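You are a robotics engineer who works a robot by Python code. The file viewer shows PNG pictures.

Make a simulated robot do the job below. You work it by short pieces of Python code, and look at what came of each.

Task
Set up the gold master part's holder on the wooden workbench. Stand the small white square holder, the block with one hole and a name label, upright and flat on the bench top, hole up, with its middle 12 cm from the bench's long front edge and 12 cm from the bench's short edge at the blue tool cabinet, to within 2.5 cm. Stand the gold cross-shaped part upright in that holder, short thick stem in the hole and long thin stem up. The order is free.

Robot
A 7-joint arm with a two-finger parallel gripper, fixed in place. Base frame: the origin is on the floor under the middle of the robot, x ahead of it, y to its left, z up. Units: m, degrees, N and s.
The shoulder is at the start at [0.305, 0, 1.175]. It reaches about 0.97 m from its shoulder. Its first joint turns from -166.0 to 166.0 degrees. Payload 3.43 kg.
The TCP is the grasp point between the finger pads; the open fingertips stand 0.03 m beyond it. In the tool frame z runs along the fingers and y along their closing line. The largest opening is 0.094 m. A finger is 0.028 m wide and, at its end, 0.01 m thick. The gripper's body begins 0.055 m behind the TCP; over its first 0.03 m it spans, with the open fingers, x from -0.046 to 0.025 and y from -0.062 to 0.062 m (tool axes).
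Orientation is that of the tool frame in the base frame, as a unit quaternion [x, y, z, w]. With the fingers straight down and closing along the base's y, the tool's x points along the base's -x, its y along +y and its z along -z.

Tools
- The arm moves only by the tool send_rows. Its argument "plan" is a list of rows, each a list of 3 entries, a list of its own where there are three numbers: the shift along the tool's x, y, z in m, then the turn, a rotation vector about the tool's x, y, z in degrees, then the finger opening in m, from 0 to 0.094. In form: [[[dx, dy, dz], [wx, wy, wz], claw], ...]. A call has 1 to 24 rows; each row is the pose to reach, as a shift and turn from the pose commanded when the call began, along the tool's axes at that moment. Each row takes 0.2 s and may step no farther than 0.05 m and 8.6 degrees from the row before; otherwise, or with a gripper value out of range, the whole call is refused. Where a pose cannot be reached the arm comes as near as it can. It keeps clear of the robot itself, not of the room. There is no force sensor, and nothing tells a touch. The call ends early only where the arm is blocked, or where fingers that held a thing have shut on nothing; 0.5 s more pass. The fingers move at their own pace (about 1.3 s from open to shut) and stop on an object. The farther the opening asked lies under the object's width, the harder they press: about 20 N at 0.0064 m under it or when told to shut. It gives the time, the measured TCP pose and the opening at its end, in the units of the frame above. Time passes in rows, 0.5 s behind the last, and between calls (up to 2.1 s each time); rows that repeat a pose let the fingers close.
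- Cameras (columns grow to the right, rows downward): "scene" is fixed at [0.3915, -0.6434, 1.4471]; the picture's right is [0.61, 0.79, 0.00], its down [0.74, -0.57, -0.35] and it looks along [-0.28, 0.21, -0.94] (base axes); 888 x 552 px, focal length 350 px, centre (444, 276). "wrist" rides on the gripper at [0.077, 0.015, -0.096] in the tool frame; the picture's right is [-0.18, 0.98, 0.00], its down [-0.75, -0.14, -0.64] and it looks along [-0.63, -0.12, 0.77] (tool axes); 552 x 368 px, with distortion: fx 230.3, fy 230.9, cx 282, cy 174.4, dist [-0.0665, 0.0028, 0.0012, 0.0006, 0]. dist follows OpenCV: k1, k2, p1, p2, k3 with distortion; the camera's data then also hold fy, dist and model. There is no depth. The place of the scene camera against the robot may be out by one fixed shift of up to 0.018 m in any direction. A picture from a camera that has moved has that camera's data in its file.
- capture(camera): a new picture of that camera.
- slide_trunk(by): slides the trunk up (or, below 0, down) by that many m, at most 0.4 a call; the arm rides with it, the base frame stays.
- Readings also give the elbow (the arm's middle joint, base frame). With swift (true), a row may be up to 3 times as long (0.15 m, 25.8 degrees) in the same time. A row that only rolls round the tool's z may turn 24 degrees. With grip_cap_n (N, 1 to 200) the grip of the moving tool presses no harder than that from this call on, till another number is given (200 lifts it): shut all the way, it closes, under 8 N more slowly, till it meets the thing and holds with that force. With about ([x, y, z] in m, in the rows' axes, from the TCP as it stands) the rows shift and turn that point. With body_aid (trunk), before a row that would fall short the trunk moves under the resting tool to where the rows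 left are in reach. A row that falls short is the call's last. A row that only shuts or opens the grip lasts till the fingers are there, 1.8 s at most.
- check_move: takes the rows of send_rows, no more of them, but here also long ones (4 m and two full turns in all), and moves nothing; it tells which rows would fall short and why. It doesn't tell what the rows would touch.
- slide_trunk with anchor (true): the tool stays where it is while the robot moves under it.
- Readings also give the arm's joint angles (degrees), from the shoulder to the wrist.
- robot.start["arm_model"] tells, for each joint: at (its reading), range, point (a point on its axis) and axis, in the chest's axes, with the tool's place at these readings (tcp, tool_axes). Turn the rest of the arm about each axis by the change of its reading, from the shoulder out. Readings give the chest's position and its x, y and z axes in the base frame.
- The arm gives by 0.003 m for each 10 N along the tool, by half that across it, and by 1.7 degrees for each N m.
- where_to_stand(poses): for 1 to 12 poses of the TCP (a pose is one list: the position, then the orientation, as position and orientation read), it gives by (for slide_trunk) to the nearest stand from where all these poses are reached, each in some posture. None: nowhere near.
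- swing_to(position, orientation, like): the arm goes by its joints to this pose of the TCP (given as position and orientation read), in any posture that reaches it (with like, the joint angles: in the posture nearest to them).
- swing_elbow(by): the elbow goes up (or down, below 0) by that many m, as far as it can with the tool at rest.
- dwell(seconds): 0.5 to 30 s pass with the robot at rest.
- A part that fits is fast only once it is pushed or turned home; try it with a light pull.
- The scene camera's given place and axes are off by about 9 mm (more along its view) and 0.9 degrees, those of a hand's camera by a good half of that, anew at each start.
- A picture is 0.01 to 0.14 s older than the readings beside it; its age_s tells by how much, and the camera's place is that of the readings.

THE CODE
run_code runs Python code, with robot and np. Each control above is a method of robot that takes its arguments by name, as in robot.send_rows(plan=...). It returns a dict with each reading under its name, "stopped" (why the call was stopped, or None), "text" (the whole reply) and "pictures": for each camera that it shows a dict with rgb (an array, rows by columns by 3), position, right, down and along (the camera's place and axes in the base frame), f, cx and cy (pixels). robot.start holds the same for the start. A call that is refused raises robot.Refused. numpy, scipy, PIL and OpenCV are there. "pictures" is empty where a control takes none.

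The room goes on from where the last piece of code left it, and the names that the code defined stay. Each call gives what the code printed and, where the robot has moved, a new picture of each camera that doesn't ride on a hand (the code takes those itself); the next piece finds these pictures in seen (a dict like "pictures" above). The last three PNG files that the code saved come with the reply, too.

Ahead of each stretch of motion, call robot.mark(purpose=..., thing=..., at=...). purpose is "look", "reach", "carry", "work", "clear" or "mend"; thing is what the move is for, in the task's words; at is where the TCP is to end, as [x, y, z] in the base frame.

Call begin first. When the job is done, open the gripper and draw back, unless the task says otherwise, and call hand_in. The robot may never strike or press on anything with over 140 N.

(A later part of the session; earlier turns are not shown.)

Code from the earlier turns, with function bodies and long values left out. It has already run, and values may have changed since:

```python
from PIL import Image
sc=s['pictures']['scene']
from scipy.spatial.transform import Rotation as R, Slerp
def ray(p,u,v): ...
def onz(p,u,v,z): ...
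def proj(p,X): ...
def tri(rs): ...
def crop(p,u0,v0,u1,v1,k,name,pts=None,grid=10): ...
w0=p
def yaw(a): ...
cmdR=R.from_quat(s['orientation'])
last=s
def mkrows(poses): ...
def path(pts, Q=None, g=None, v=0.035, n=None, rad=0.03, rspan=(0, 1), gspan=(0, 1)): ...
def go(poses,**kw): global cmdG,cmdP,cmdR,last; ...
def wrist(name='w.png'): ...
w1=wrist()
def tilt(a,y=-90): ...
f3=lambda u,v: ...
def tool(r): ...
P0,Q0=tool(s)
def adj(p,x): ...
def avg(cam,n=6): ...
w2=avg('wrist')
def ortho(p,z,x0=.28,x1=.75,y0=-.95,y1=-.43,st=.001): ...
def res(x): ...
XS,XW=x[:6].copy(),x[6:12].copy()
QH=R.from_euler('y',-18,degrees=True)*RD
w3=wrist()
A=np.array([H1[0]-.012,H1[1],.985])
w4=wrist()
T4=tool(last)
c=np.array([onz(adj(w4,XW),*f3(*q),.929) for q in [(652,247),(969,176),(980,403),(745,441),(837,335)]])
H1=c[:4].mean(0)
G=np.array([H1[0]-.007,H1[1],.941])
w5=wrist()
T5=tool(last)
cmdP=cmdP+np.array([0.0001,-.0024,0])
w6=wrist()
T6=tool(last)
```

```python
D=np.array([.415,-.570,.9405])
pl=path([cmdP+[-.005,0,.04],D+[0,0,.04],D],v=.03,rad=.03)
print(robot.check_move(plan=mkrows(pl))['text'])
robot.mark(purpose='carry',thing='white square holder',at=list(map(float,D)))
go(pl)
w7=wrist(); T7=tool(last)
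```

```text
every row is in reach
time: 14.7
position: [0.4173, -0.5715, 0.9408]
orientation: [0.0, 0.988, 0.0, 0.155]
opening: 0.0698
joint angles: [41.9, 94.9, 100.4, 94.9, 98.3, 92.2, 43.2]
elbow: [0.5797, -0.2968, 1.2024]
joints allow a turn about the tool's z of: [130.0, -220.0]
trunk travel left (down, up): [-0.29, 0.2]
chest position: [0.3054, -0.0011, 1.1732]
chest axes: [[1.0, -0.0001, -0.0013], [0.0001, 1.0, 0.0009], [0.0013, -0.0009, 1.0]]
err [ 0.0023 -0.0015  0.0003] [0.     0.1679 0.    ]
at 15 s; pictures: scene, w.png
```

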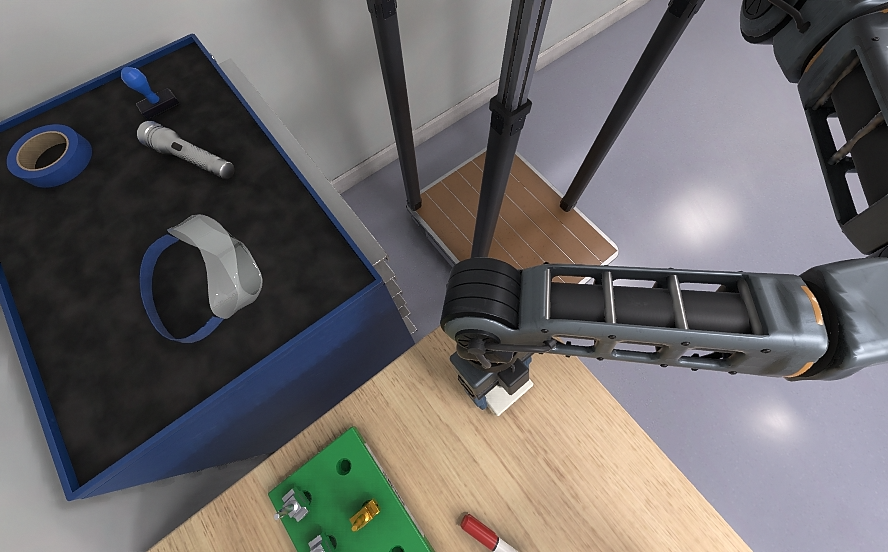

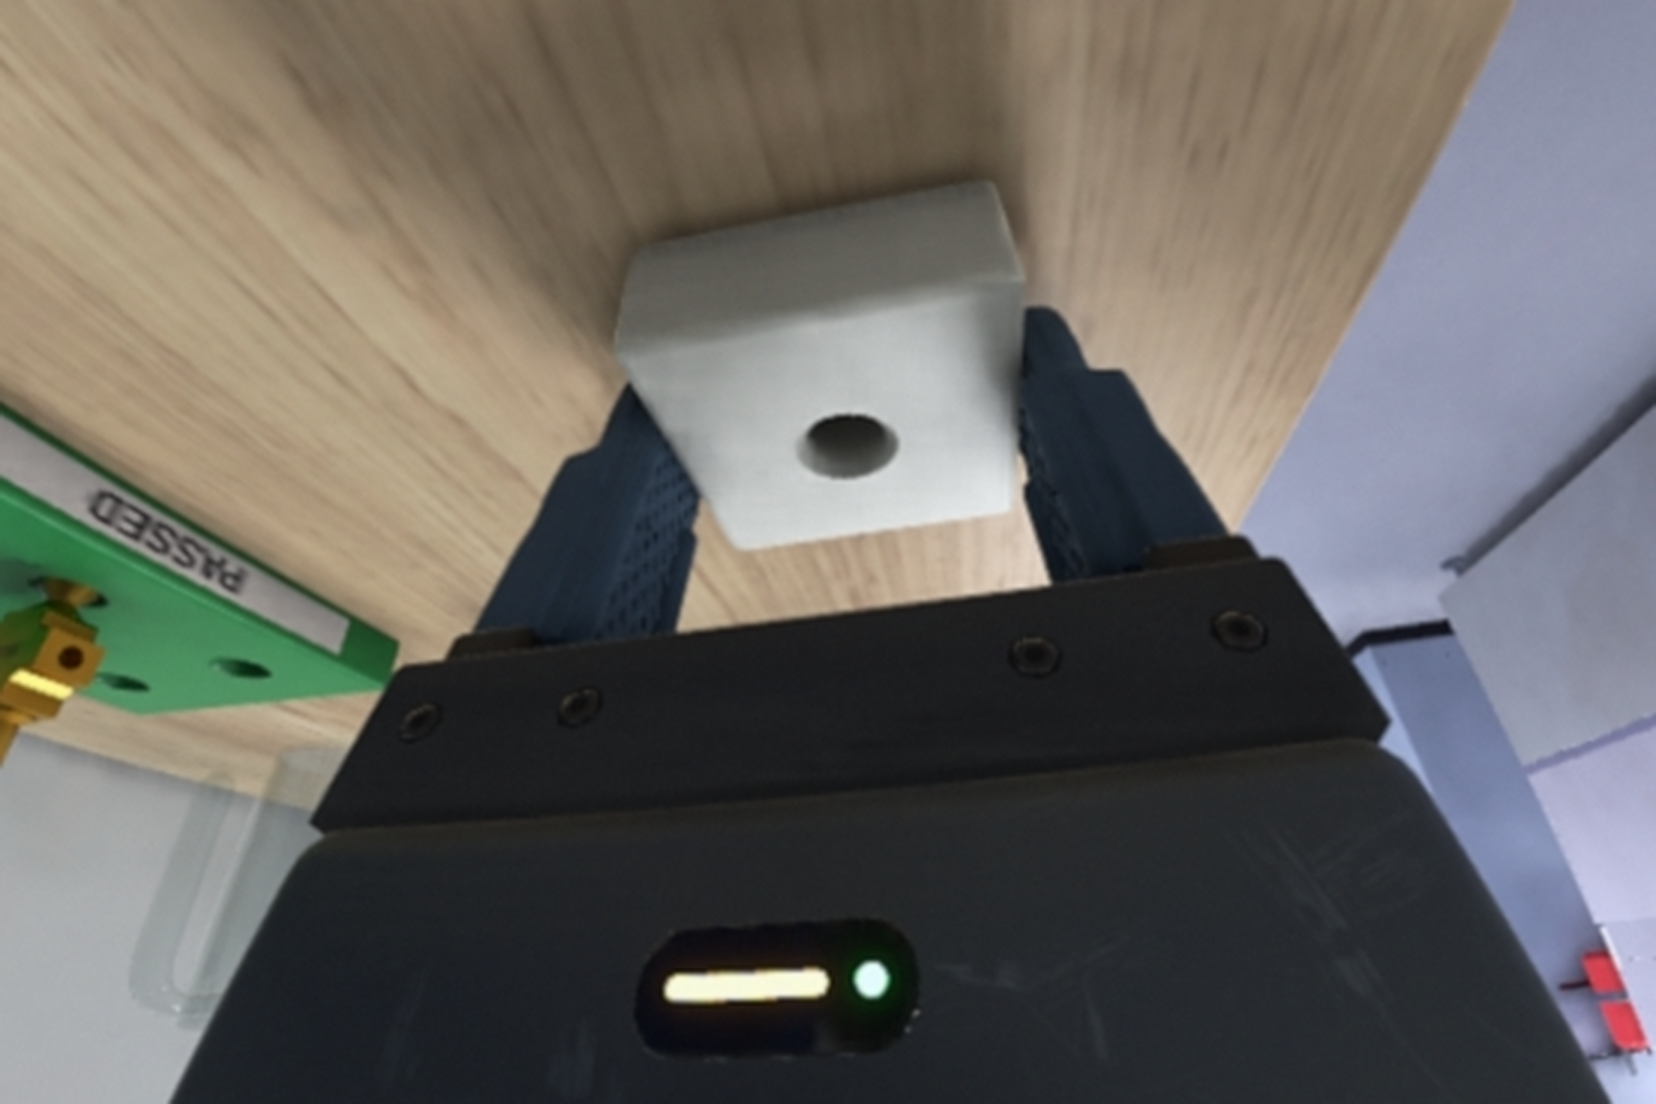

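```python
print('tip',tri([ray(adj(w1,XW),108.5,207),ray(adj(sc,XS),354,528)]))
print('sidehole',tri([ray(adj(w1,XW),139,177),ray(adj(w7,XW),*f3(70,657))]))
print('rack hole',tri([ray(adj(w1,XW),136.5,169),ray(adj(w7,XW),*f3(69,592)),ray(adj(sc,XS),369.5,507)]))
QG=tilt(30)
A=np.array([.436,-.735,1.035])
robot.mark(purpose='clear',thing='white square holder',at=[.413,-.570,1.0])
go([(cmdP,cmdR,.092)])
pl=path([D+[-.002,0,.085],A],QG,g=.05,n=22,rad=.045,rspan=(.17,1),gspan=(.3,.9))
rr=[cmdR]+[q for _,q,_ in pl]; print(max((a.inv()*b).magnitude()*57.3 for a,b in zip(rr,rr[1:])))
print(robot.check_move(plan=mkrows(pl))['text'])
```

```text
tip (array([ 0.4395, -0.8089,  0.9977]), [np.float64(0.00042554124171236945), np.float64(0.0004255412417123041)])
sidehole (array([ 0.4415, -0.794 ,  0.9418]), [np.float64(0.0006496127378395804), np.float64(0.0006496127378396196)])
rack hole (array([ 0.4391, -0.8068,  0.9218]), [np.float64(0.0012190439081696204), np.float64(0.0014882394970731664), np.float64(0.0010101528010788424)])
time: 15.7
position: [0.4164, -0.5718, 0.9412]
orientation: [0.0, 0.988, 0.0, 0.156]
opening: 0.0919
joint angles: [41.9, 94.8, 100.5, 94.9, 98.4, 92.2, 43.1]
elbow: [0.5763, -0.2989, 1.2027]
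joints allow a turn about the tool's z of: [130.0, -220.0]
trunk travel left (down, up): [-0.29, 0.2]
chest position: [0.3054, -0.0011, 1.1731]
chest axes: [[1.0, 0.0, -0.0013], [0.0, 1.0, 0.0009], [0.0013, -0.0009, 1.0]]
err [ 0.0014 -0.0018  0.0007] [0.     0.0547 0.    ]
7.424674396986959
every row is in reach
at 16 s; pictures: scene
```

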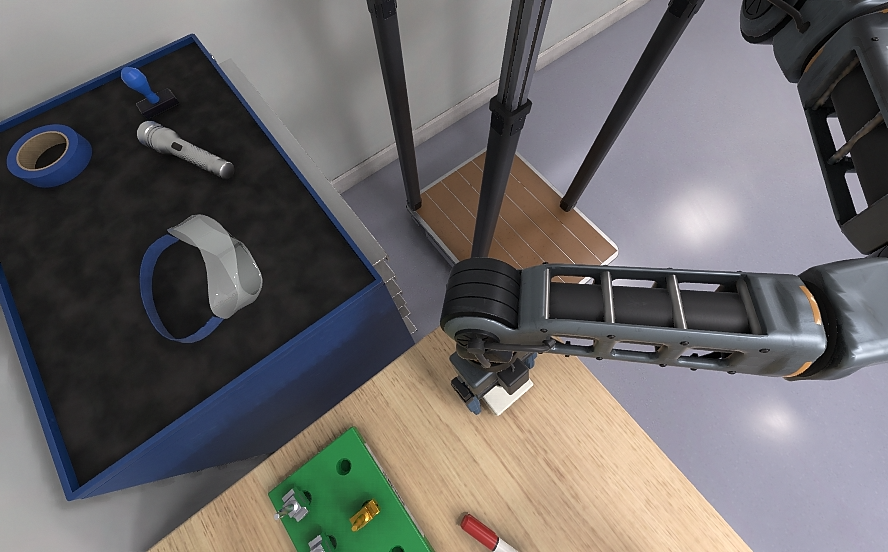

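```python
w8=avg('wrist'); T8=tool(last)
A=np.array([.440,-.757,1.015])
pl=path([D+[-.002,0,.085],A],QG,g=.05,n=21,rad=.045,rspan=(.18,1),gspan=(.3,.9))
ck=robot.check_move(plan=mkrows(pl))['text']; print(ck); assert 'every row' in ck
robot.mark(purpose='reach',thing='gold cross-shaped part',at=[.440,-.799,.962])
go(pl)
w9=avg('wrist'); T9=tool(last)
Image.fromarray(w9['rgb']).resize((1656,1104),Image.LANCZOS).save('w.png')
```

```text
every row is in reach
time: 20.4
position: [0.4397, -0.7576, 1.016]
orientation: [0.683, 0.683, -0.183, 0.182]
opening: 0.0503
joint angles: [45.6, 94.6, 93.9, 70.3, 98.6, 61.2, 150.3]
elbow: [0.5625, -0.3121, 1.2082]
joints allow a turn about the tool's z of: [20.0, -350.0]
trunk travel left (down, up): [-0.29, 0.2]
chest position: [0.3055, -0.0013, 1.1731]
chest axes: [[1.0, 0.0, -0.0013], [0.0, 1.0, 0.001], [0.0013, -0.001, 1.0]]
err [-0.0003 -0.0006  0.001 ] [ 0.0797  0.0783 -0.021 ]
at 20 s; pictures: scene, w.png
```

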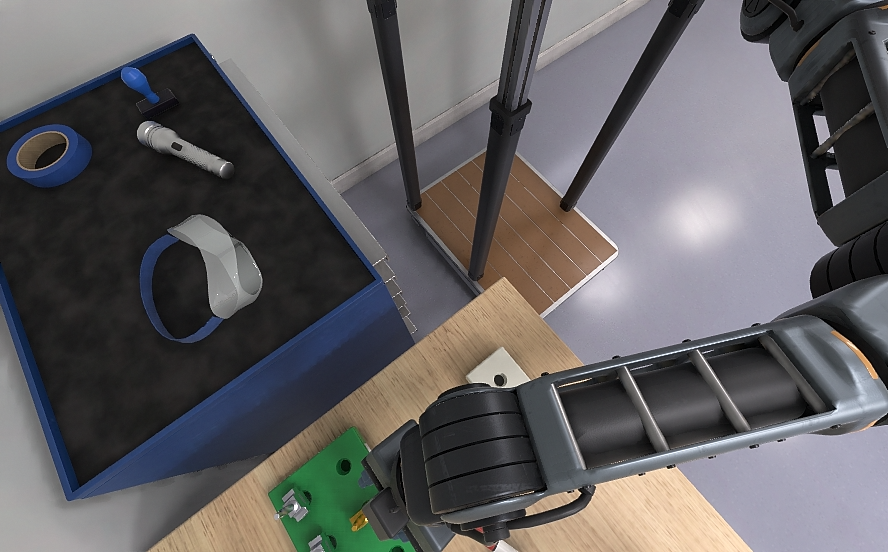

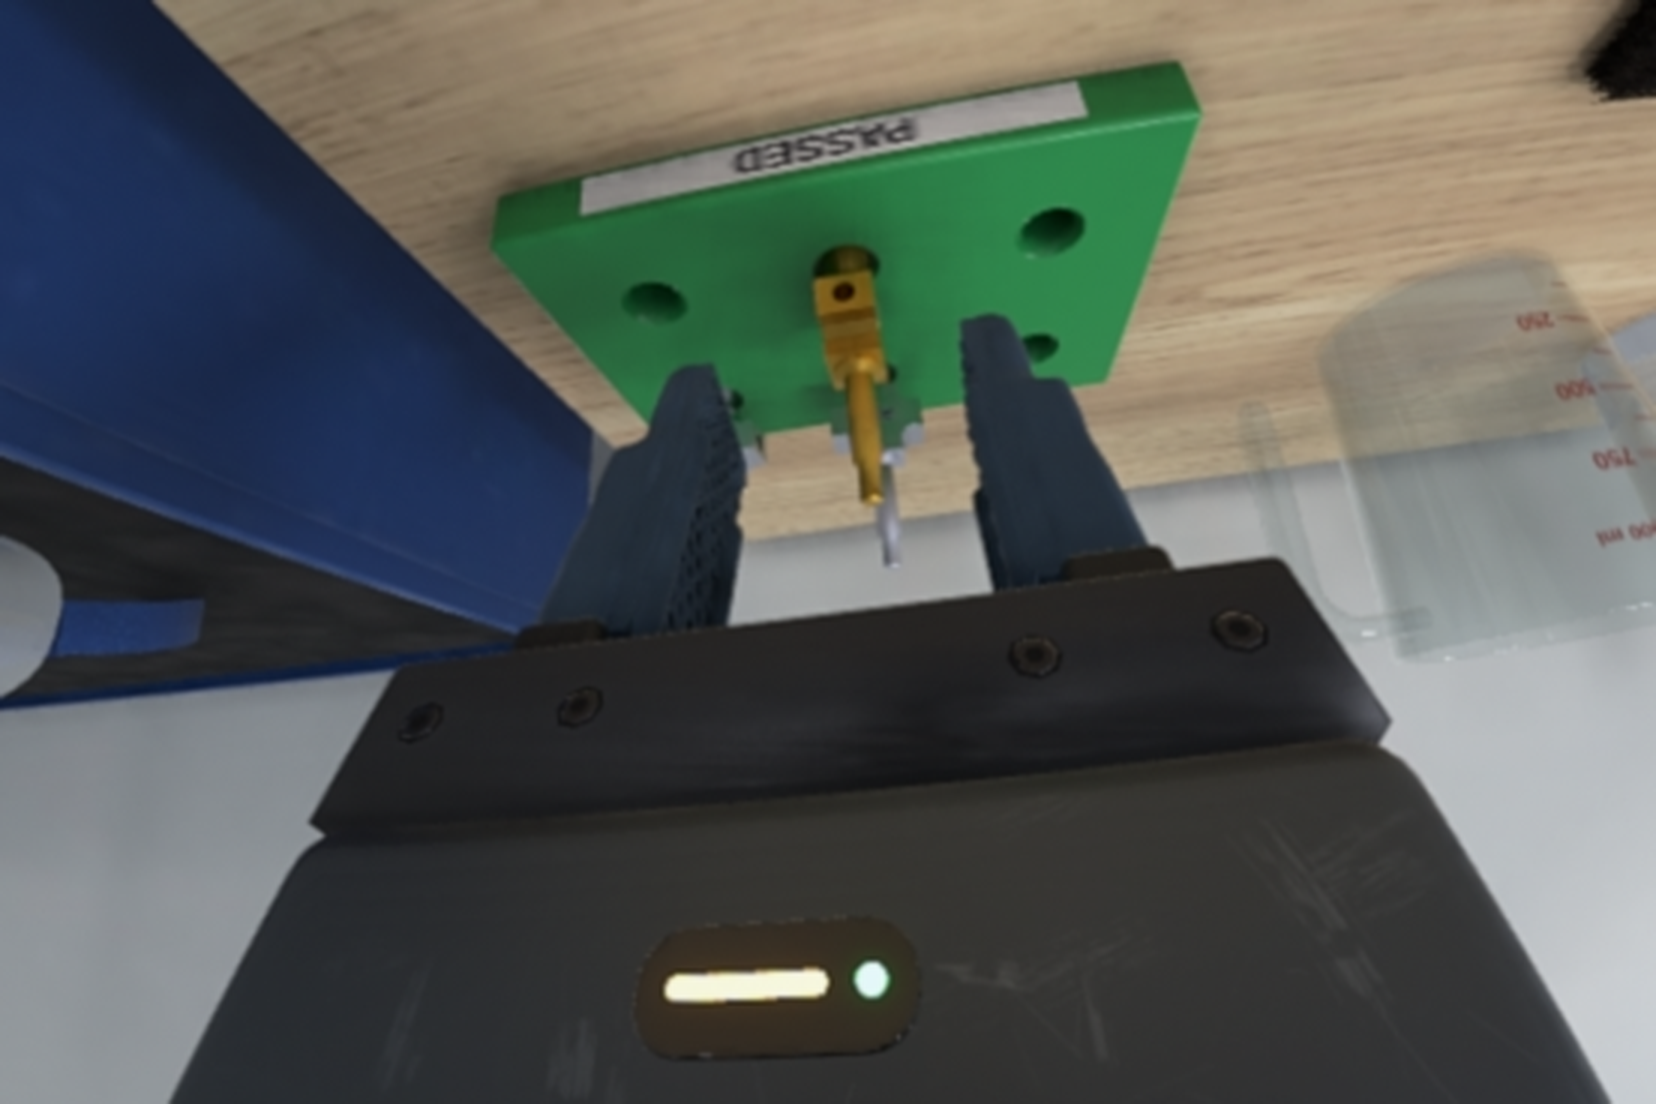

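```python
S9=avg('scene')
crop(w9,245,72,325,182,10,'a.png')
crop(w8,0,180,100,270,10,'b.png')
crop(w8,250,125,315,172,14,'c.png')
W9=adj(w9,XW)
print('tip',tri([ray(adj(w1,XW),108.5,207),ray(adj(sc,XS),354,528),ray(W9,*f3(872,499))]))
print('sidehole',tri([ray(adj(w1,XW),139,177),ray(adj(w7,XW),*f3(70,657)),ray(W9,*f3(843,291))]))
print('hole L',tri([ray(adj(w1,XW),112,133.5),ray(adj(sc,XS),344,466),ray(W9,*f3(655,303))]))
print([onz(W9,*f3(*q),.922) for q in [(655,303),(846,266),(1051,232)]])
print('holder',onz(adj(S9,XS),500.5,380,.93),onz(adj(w8,XW),*f3(847,446),.93))
```

```text
tip (array([ 0.4397, -0.8088,  0.9985]), [np.float64(0.0007585197164590693), np.float64(0.0005962328443774414), np.float64(0.0009394379723797999)])
sidehole (array([ 0.4405, -0.7932,  0.9431]), [np.float64(0.00042288006490628395), np.float64(0.001344493157857703), np.float64(0.0013114005706458716)])
hole L (array([ 0.3782, -0.8078,  0.9223]), [np.float64(0.0008118288387714768), np.float64(0.0008920439042069716), np.float64(0.0016272309903068848)])
[array([ 0.3787, -0.8101,  0.922 ]), array([ 0.4401, -0.8098,  0.922 ]), array([ 0.5019, -0.8106,  0.922 ])]
holder [ 0.424  -0.5697  0.93  ] [ 0.4213 -0.5702  0.93  ]
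at 20 s; pictures: a.png, b.png, c.png
```

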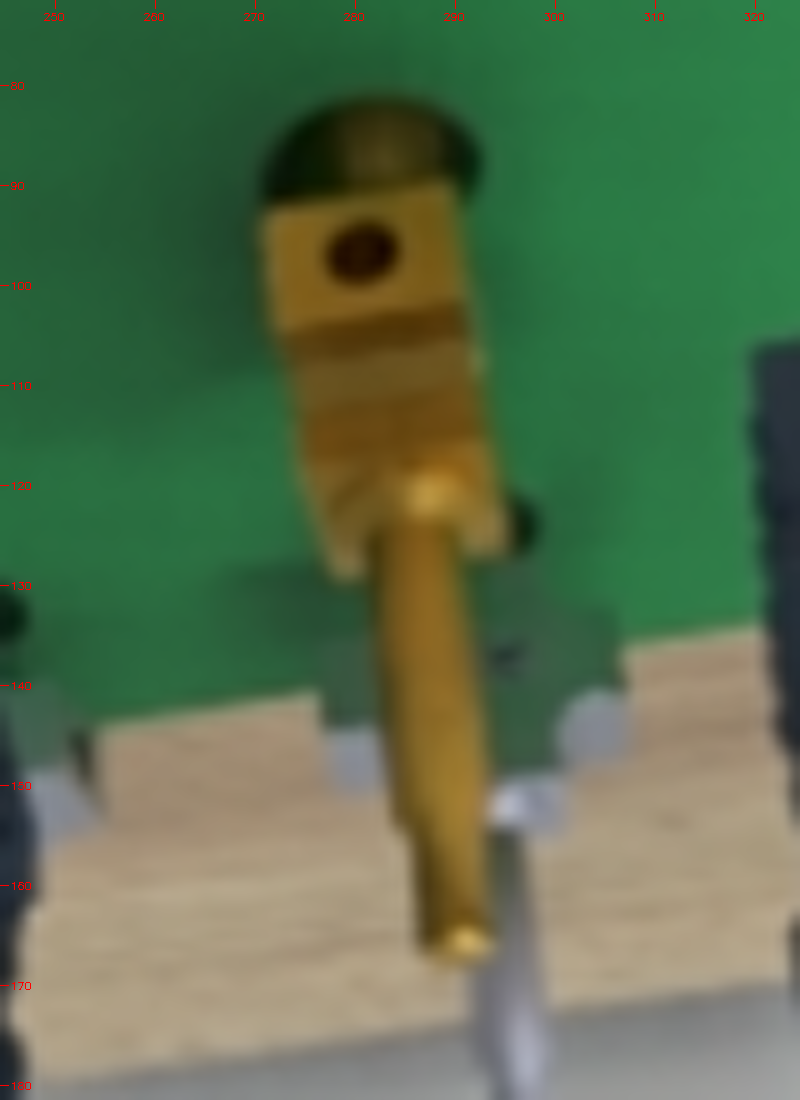

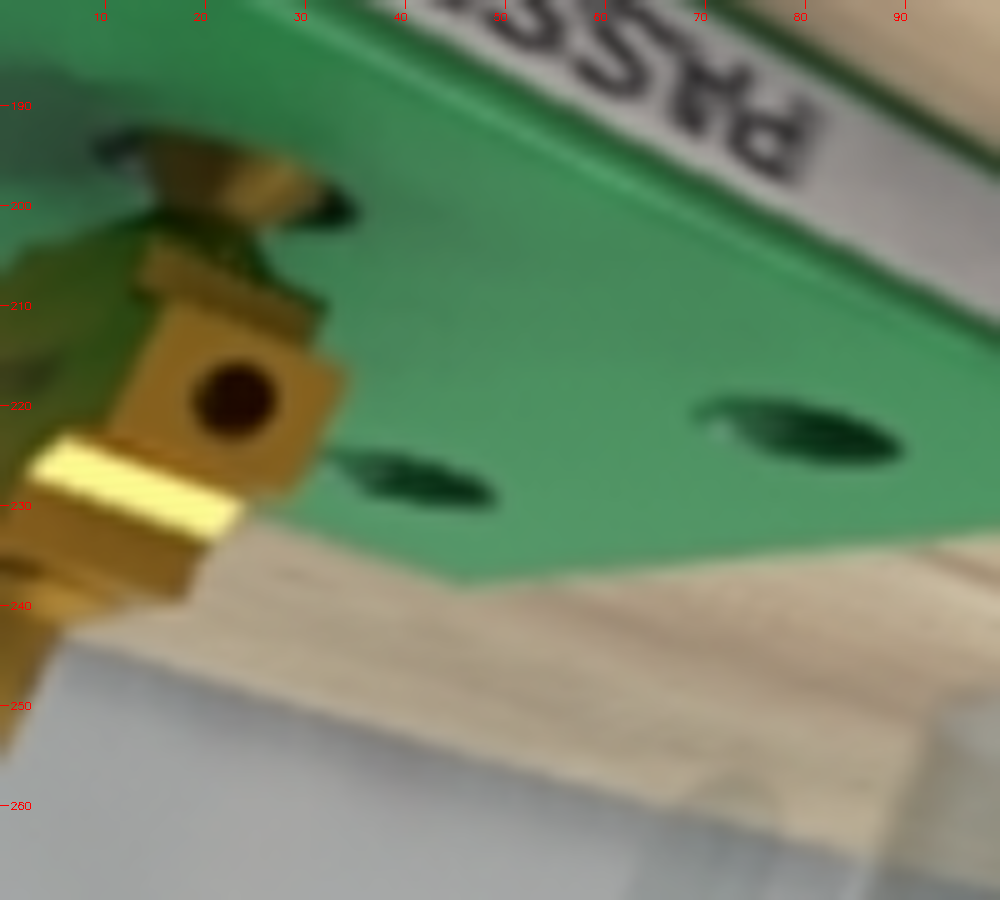

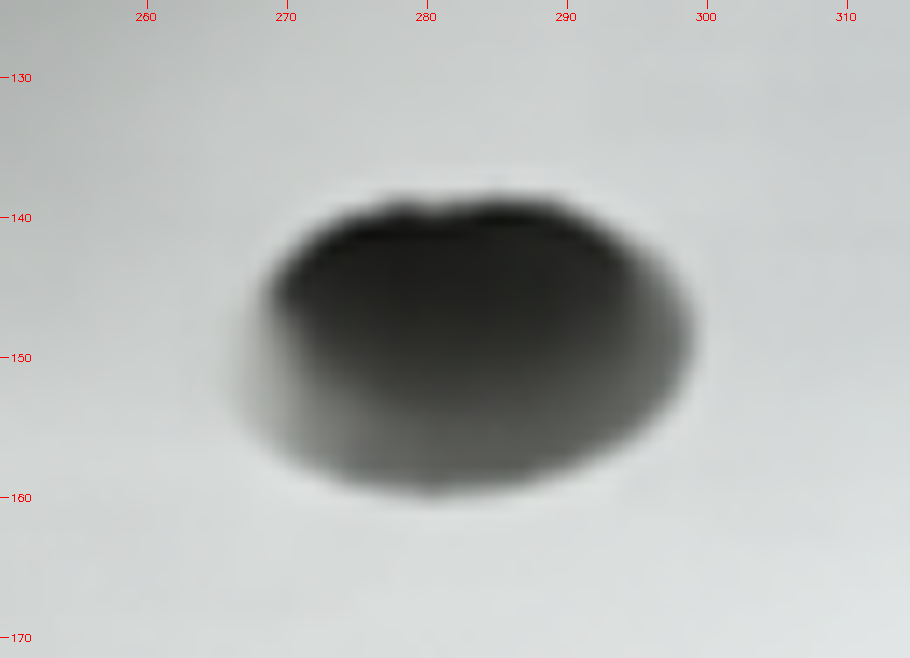

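```python
def onax(p,u,v,k,val):
    o,d=ray(p,u,v); return o+d*(val-o[k])/d[k]
for a,b,z in [((271,92.5),(290,89.5),.938),((272.3,104.7),(291.3,101.6),.949),((275,117.8),(293.5,115),.955)]:
    a,b=onz(W9,*a,z),onz(W9,*b,z); print(a,b,np.degrees(np.arctan2(b[1]-a[1],b[0]-a[0])),np.linalg.norm(a-b))
SS=adj(sc,XS); a,b=onz(SS,348.5,519,.949),onz(SS,372,499,.949); print(a,b,np.degrees(np.arctan2(-(b[0]-a[0]),b[1]-a[1])))
W2=adj(w2,XW); hc=onz(W2,277.5,132.3,.928)
print(hc,onz(W2,266.3,132.3,.928),onz(W2,288.6,132.3,.928))
for r_ in (.006,.0065,.007): print(r_,[onax(W2,278,v,0,hc[0]+r_) for v in (137.7,131,129.5)])
hs=onz(SS,603,519.3,.928); print([onax(SS,*q,0,hs[0]+.0065) for q in [(603,521),(607,524.5)]])
q=dict(w2); q['rgb']=np.clip(w2['rgb'].astype(float)*3-80,0,255).astype(np.uint8); crop(q,260,115,295,150,20,'a.png',grid=5)
q=dict(S9); q['rgb']=np.clip(S9['rgb'].astype(float)*1.5,0,255).astype(np.uint8); crop(q,460,340,540,400,12,'b.png',grid=5)
```

```text
[ 0.4324 -0.794   0.938 ] [ 0.4482 -0.7945  0.938 ] -1.987330336970186 0.01584078458659225
[ 0.4323 -0.7957  0.949 ] [ 0.4479 -0.796   0.949 ] -1.1328519621453346 0.015634440411488055
[ 0.4321 -0.8058  0.955 ] [ 0.4479 -0.8063  0.955 ] -1.7083647187673199 0.015755316723798415
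[ 0.431 -0.826  0.949] [ 0.4312 -0.7917  0.949 ] -0.43704889356311327
[ 0.6309 -0.58    0.928 ] [ 0.629  -0.5902  0.928 ] [ 0.6328 -0.57    0.928 ]
0.006 [array([ 0.6369, -0.5807,  0.9275]), array([ 0.6369, -0.5809,  0.9147]), array([ 0.6369, -0.5809,  0.9117])]
0.0065 [array([ 0.6374, -0.5809,  0.9267]), array([ 0.6374, -0.581 ,  0.9138]), array([ 0.6374, -0.5811,  0.9108])]
0.007 [array([ 0.6379, -0.581 ,  0.9258]), array([ 0.6379, -0.5811,  0.9129]), array([ 0.6379, -0.5812,  0.9099])]
[array([ 0.6379, -0.5796,  0.9159]), array([ 0.6379, -0.5802,  0.9289])]
at 20 s; pictures: a.png, b.png
```

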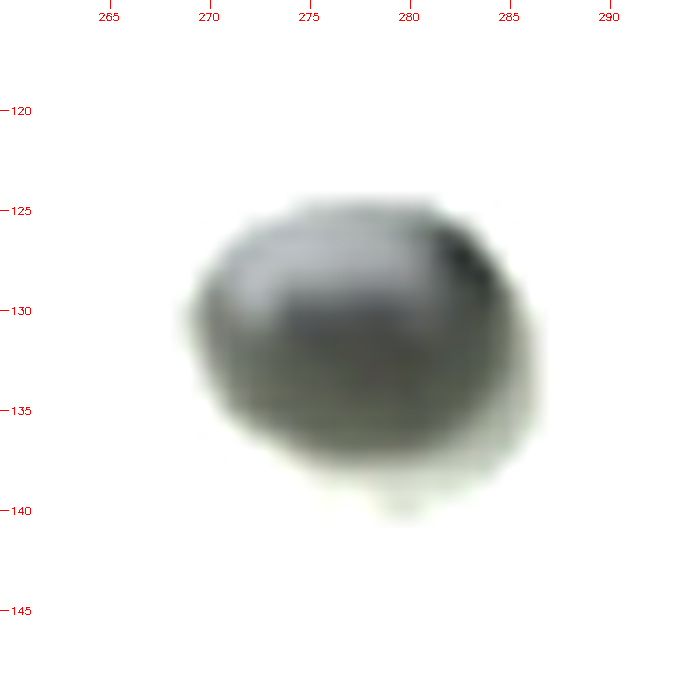

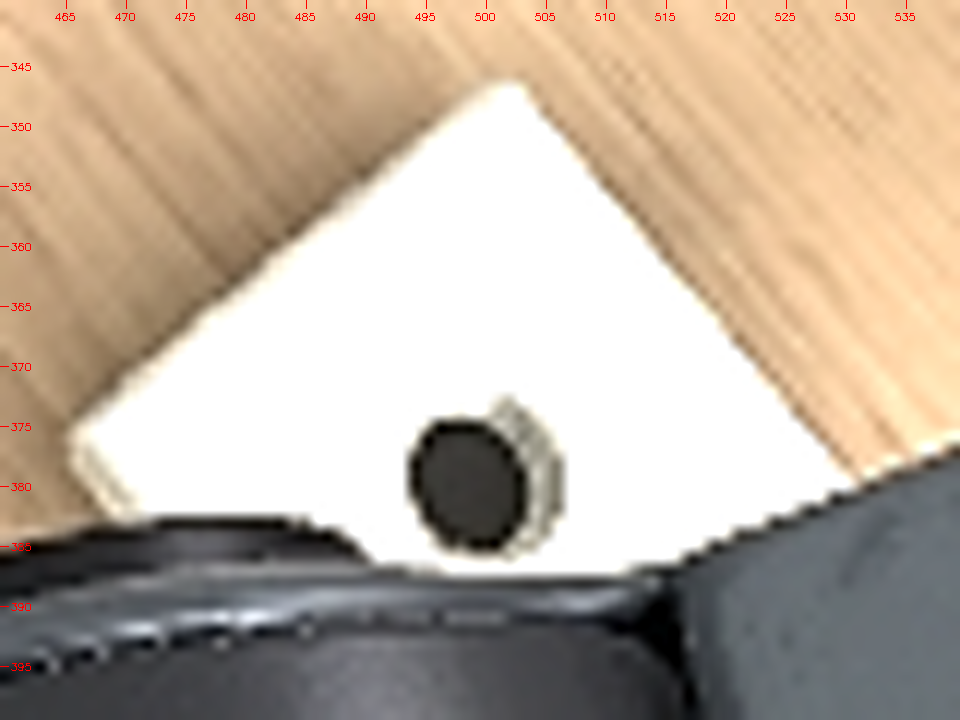

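```python
G2=np.array([.440,-.7995,.9635])
robot.mark(purpose='reach',thing='gold cross-shaped part',at=list(map(float,G2)))
go(path([G2],QG,g=.04,v=.016))
w10=avg('wrist'); T10=tool(last)
Image.fromarray(w10['rgb']).resize((1656,1104),Image.LANCZOS).save('w.png')
```

```text
time: 22.0
position: [0.4422, -0.7993, 0.965]
orientation: [0.684, 0.682, -0.182, 0.185]
opening: 0.0404
joint angles: [53.0, 89.8, 95.1, 55.8, 98.5, 57.5, 157.8]
elbow: [0.5173, -0.3448, 1.1718]
joints allow a turn about the tool's z of: [10.0, -340.0]
trunk travel left (down, up): [-0.29, 0.2]
chest position: [0.3065, -0.002, 1.1731]
chest axes: [[1.0, 0.0, -0.0013], [0.0, 1.0, 0.0011], [0.0013, -0.0011, 1.0]]
err [0.0022 0.0002 0.0015] [-0.0768 -0.2767 -0.0936]
at 22 s; pictures: scene, w.png
```

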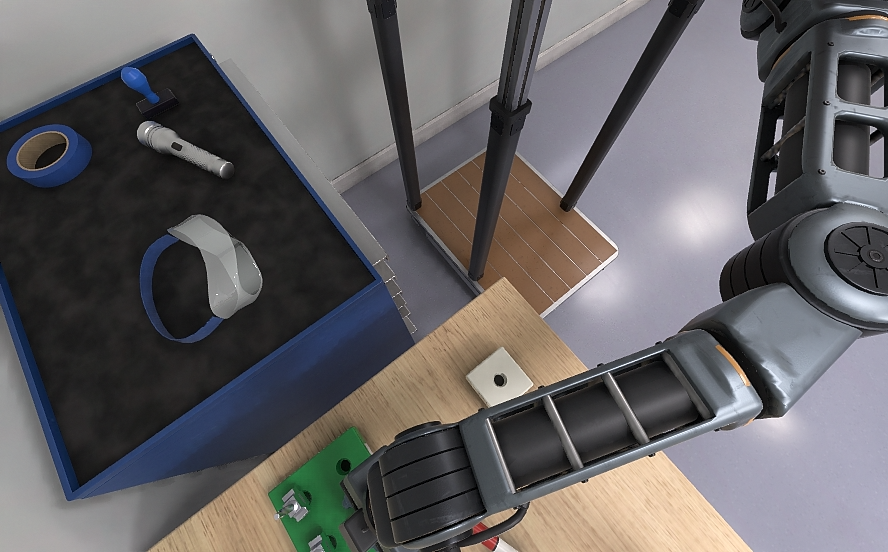

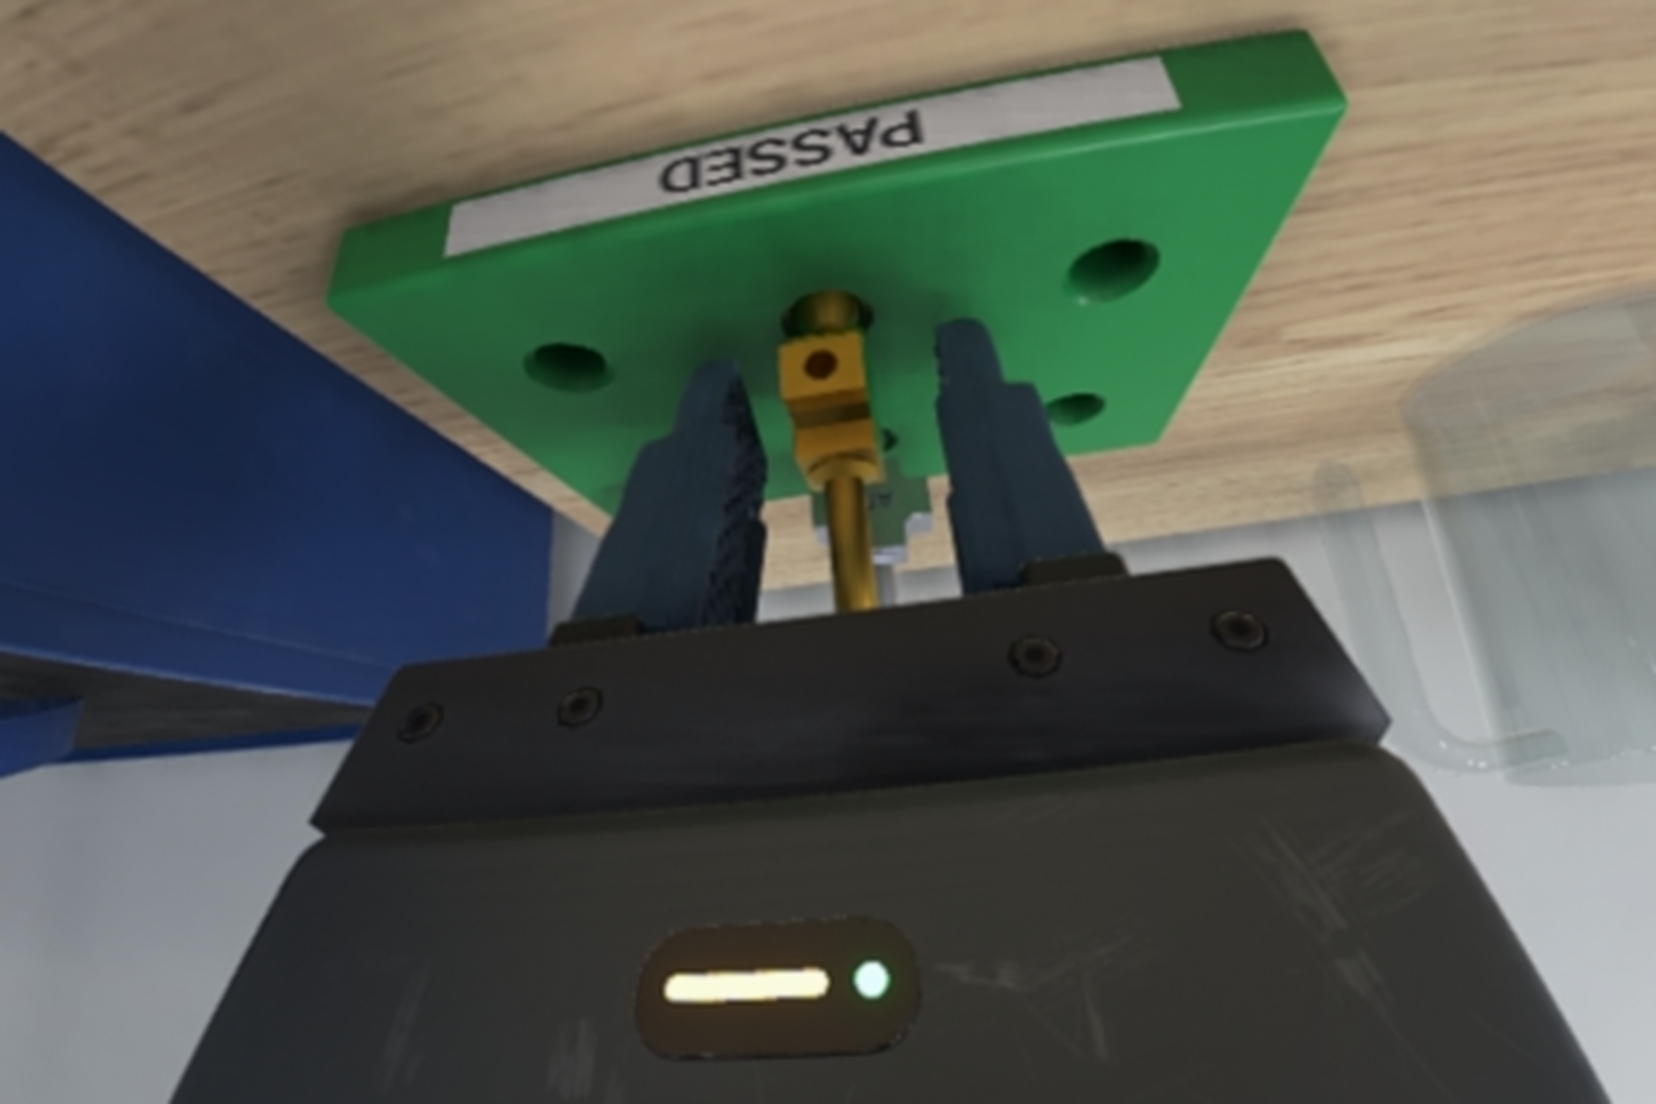

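```python
def camtool(p):
    # TCP pose implied by the reported wrist camera pose
    M=np.stack([p['right'],p['down'],p['along']],1); U,_,Vt=np.linalg.svd(M); M=U@Vt
    Rt=M@MC.T; return np.array(p['position'])-Rt@PC,R.from_matrix(Rt)
prs=[(w0,(P0,Q0)),(w6,T6),(w8,T8),(w9,T9),(w5,T5),(w10,T10),(w4,T4),(w7,T7)]
for p,(P,Q) in prs: print(Q.inv().apply(p['position']-P))
PC=np.mean([Q.inv().apply(p['position']-P) for p,(P,Q) in prs[1:3]],0)
MC=R.concatenate([Q.inv()*R.from_matrix(np.stack([p['right'],p['down'],p['along']],1)) for p,(P,Q) in prs[1:4]]).mean().as_matrix()
w10b=avg('wrist'); print(camtool(w10)[0],camtool(w10b)[0])
crop(w10b,235,85,325,175,11,'a.png',grid=5)
W=adj(w10,XW); print(tri([ray(W,*f3(821,364)),ray(W9,280.8,96.6)]),onax(W,*f3(821,364),1,-.7925),onz(W,*f3(827,318),.922))
```

```text
[ 0.0763  0.0133 -0.0955]
[ 0.0793  0.0143 -0.0956]
[ 0.0768  0.0144 -0.094 ]
[ 0.0783  0.0136 -0.0951]
[ 0.0791  0.0144 -0.0955]
[ 0.0774  0.0137 -0.0951]
[ 0.0775  0.0131 -0.0953]
[ 0.0774  0.0153 -0.0959]
[ 0.4418 -0.7997  0.9655] [ 0.4418 -0.7997  0.9655]
(array([ 0.44  , -0.8005,  0.9389]), [np.float64(0.000625341251401989), np.float64(0.0006253412514020351)]) [ 0.4418 -0.7925  0.9446] [ 0.4417 -0.8092  0.922 ]
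at 22 s; pictures: a.png
```

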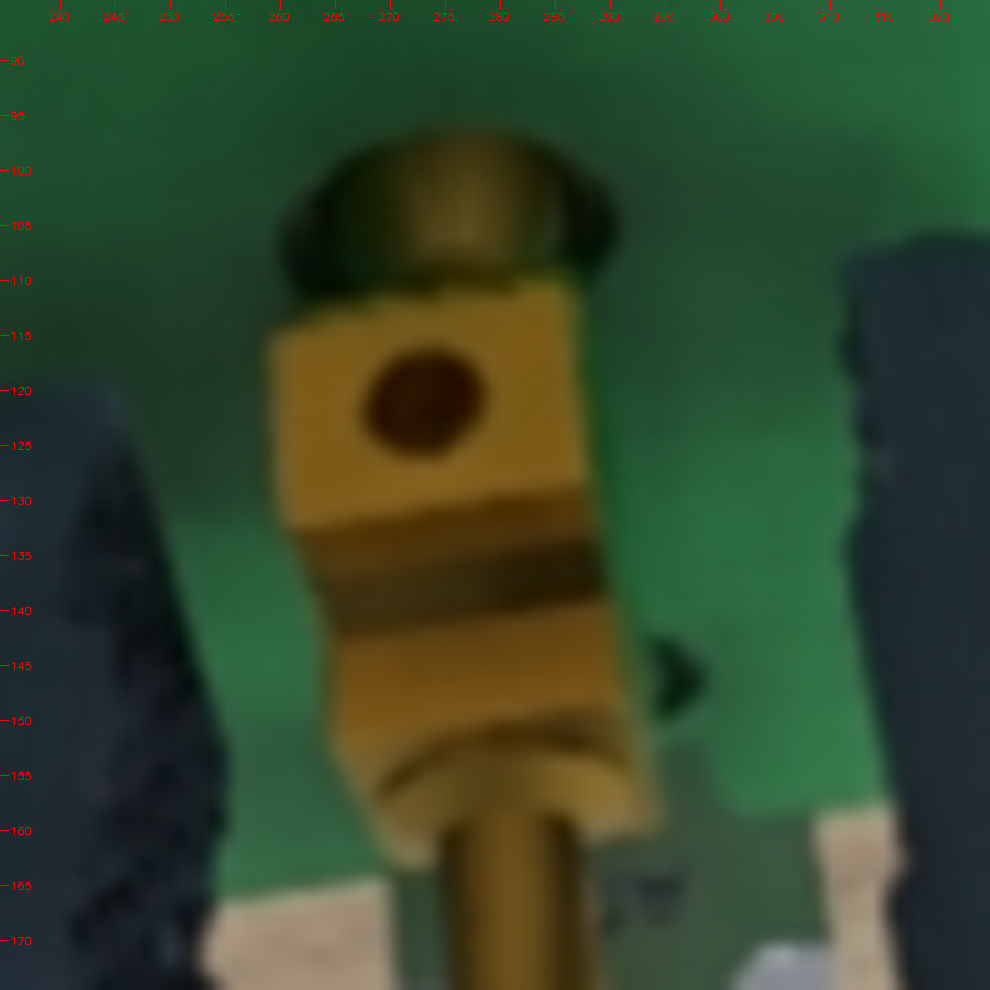

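```python
Pg=cmdP+[-.001,0,-.0005]
go([(Pg,cmdR,.03),(Pg,cmdR,0.0)])
w11=avg('wrist'); T11=tool(last); S11=avg('scene')
Image.fromarray(w11['rgb']).resize((1656,1104),Image.LANCZOS).save('w.png')
crop(w11,235,85,325,175,11,'a.png',grid=5)
```

```text
time: 22.9
position: [0.4397, -0.7992, 0.9644]
orientation: [0.684, 0.682, -0.182, 0.185]
opening: 0.0157
joint angles: [53.1, 89.7, 95.1, 55.7, 98.5, 57.4, 157.8]
elbow: [0.5168, -0.342, 1.1698]
joints allow a turn about the tool's z of: [10.0, -340.0]
trunk travel left (down, up): [-0.29, 0.2]
chest position: [0.3065, -0.002, 1.1731]
chest axes: [[1.0, 0.0, -0.0013], [0.0, 1.0, 0.0011], [0.0013, -0.0011, 1.0]]
err [0.0007 0.0003 0.0014] [-0.0768 -0.2767 -0.0936]
at 23 s; pictures: scene, w.png, a.png
```

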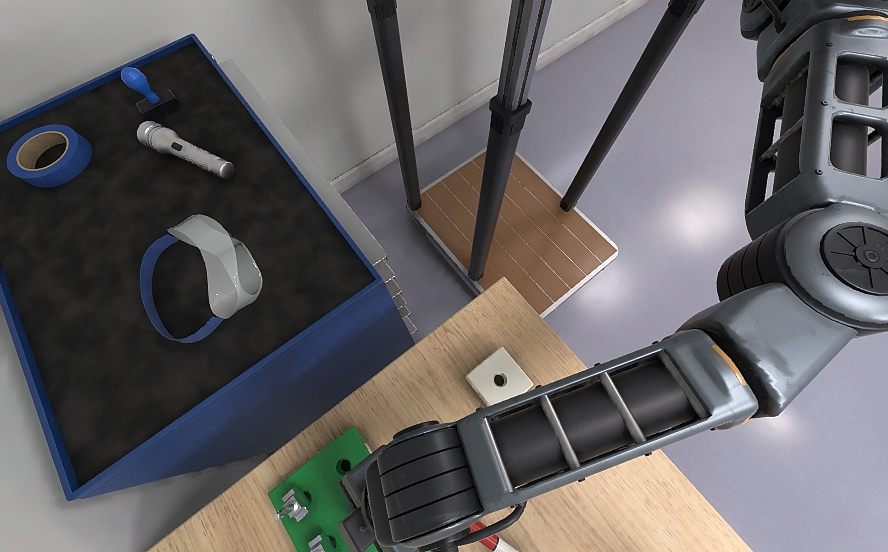

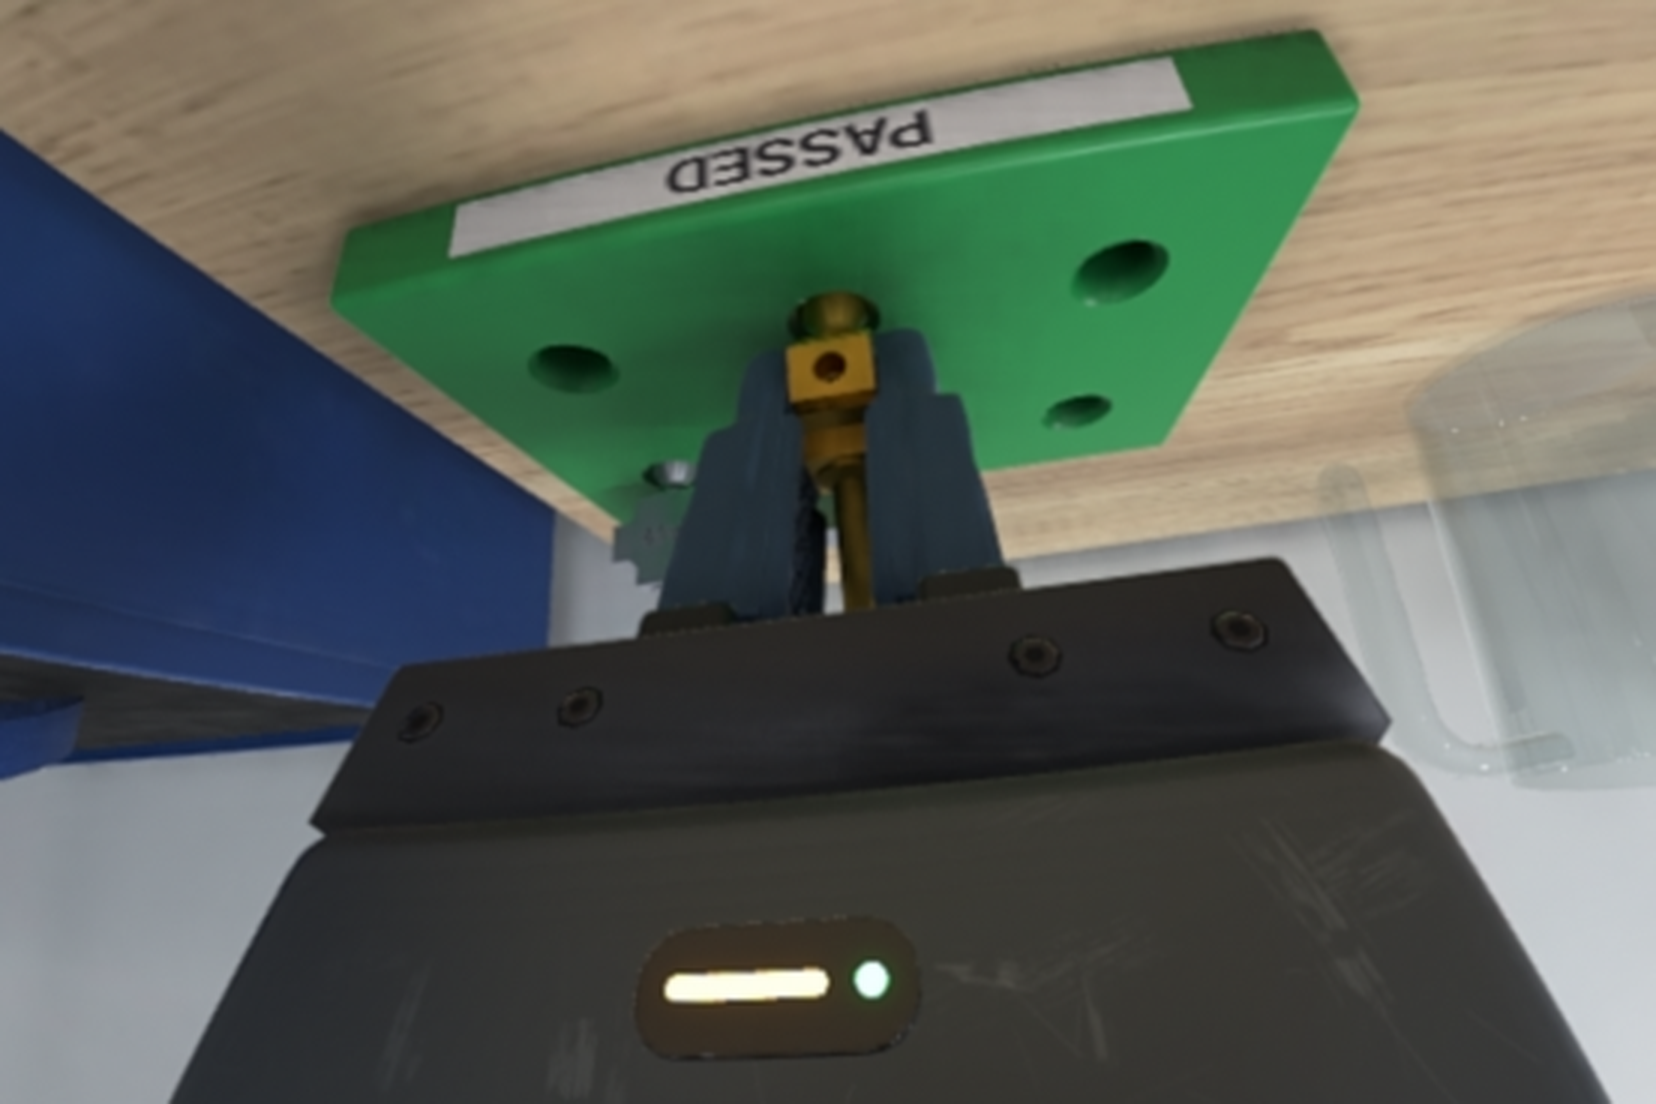

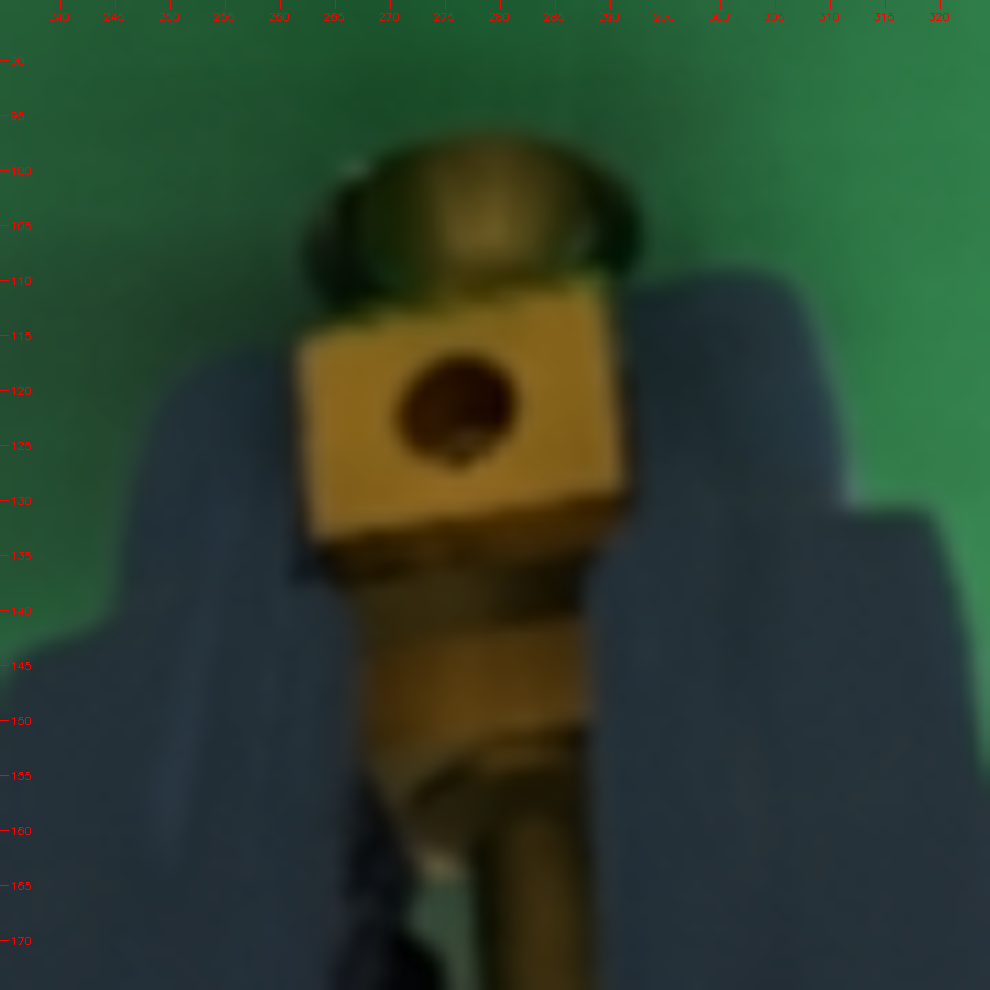

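```python
print('holder',onz(adj(S11,XS),500,380,.93))
Pg=cmdP.copy(); HV=np.array([.4228,-.561,1.004])
up=[(Pg+[0,0,dz],cmdR,0.) for dz in (.003,.009,.018,.029,.041)]
sv=cmdP; cmdP=up[-1][0]
rest=path([Pg+[0,0,.06],HV+[0,0,.02],HV],n=14,rad=.02)[1:]
cmdP=sv; pl=up+rest
ck=robot.check_move(plan=mkrows(pl+[(HV-[0,0,.04],cmdR,0.)]))['text']; print(ck); assert 'every row' in ck
robot.mark(purpose='carry',thing='gold cross-shaped part',at=[.423,-.561,.970])
go(pl)
w12=avg('wrist'); T12=tool(last); S12=avg('scene')
Image.fromarray(w12['rgb']).resize((1656,1104),Image.LANCZOS).save('w.png')
crop(w12,230,45,320,145,11,'a.png',grid=5)
```

```text
holder [ 0.4236 -0.5703  0.93  ]
every row is in reach
time: 27.0
position: [0.4249, -0.5593, 1.0049]
orientation: [0.683, 0.683, -0.183, 0.181]
opening: 0.0153
joint angles: [22.6, 97.7, 94.2, 115.7, 109.1, 63.8, 125.2]
elbow: [0.6574, -0.1887, 1.2251]
joints allow a turn about the tool's z of: [50.0, -330.0]
trunk travel left (down, up): [-0.29, 0.2]
chest position: [0.3066, -0.0007, 1.1729]
chest axes: [[1.0, 0.0001, -0.0014], [-0.0001, 1.0, 0.0006], [0.0014, -0.0006, 1.0]]
err [0.0021 0.0017 0.0009] [ 0.1581  0.1566 -0.042 ]
at 27 s; pictures: scene, w.png, a.png
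```

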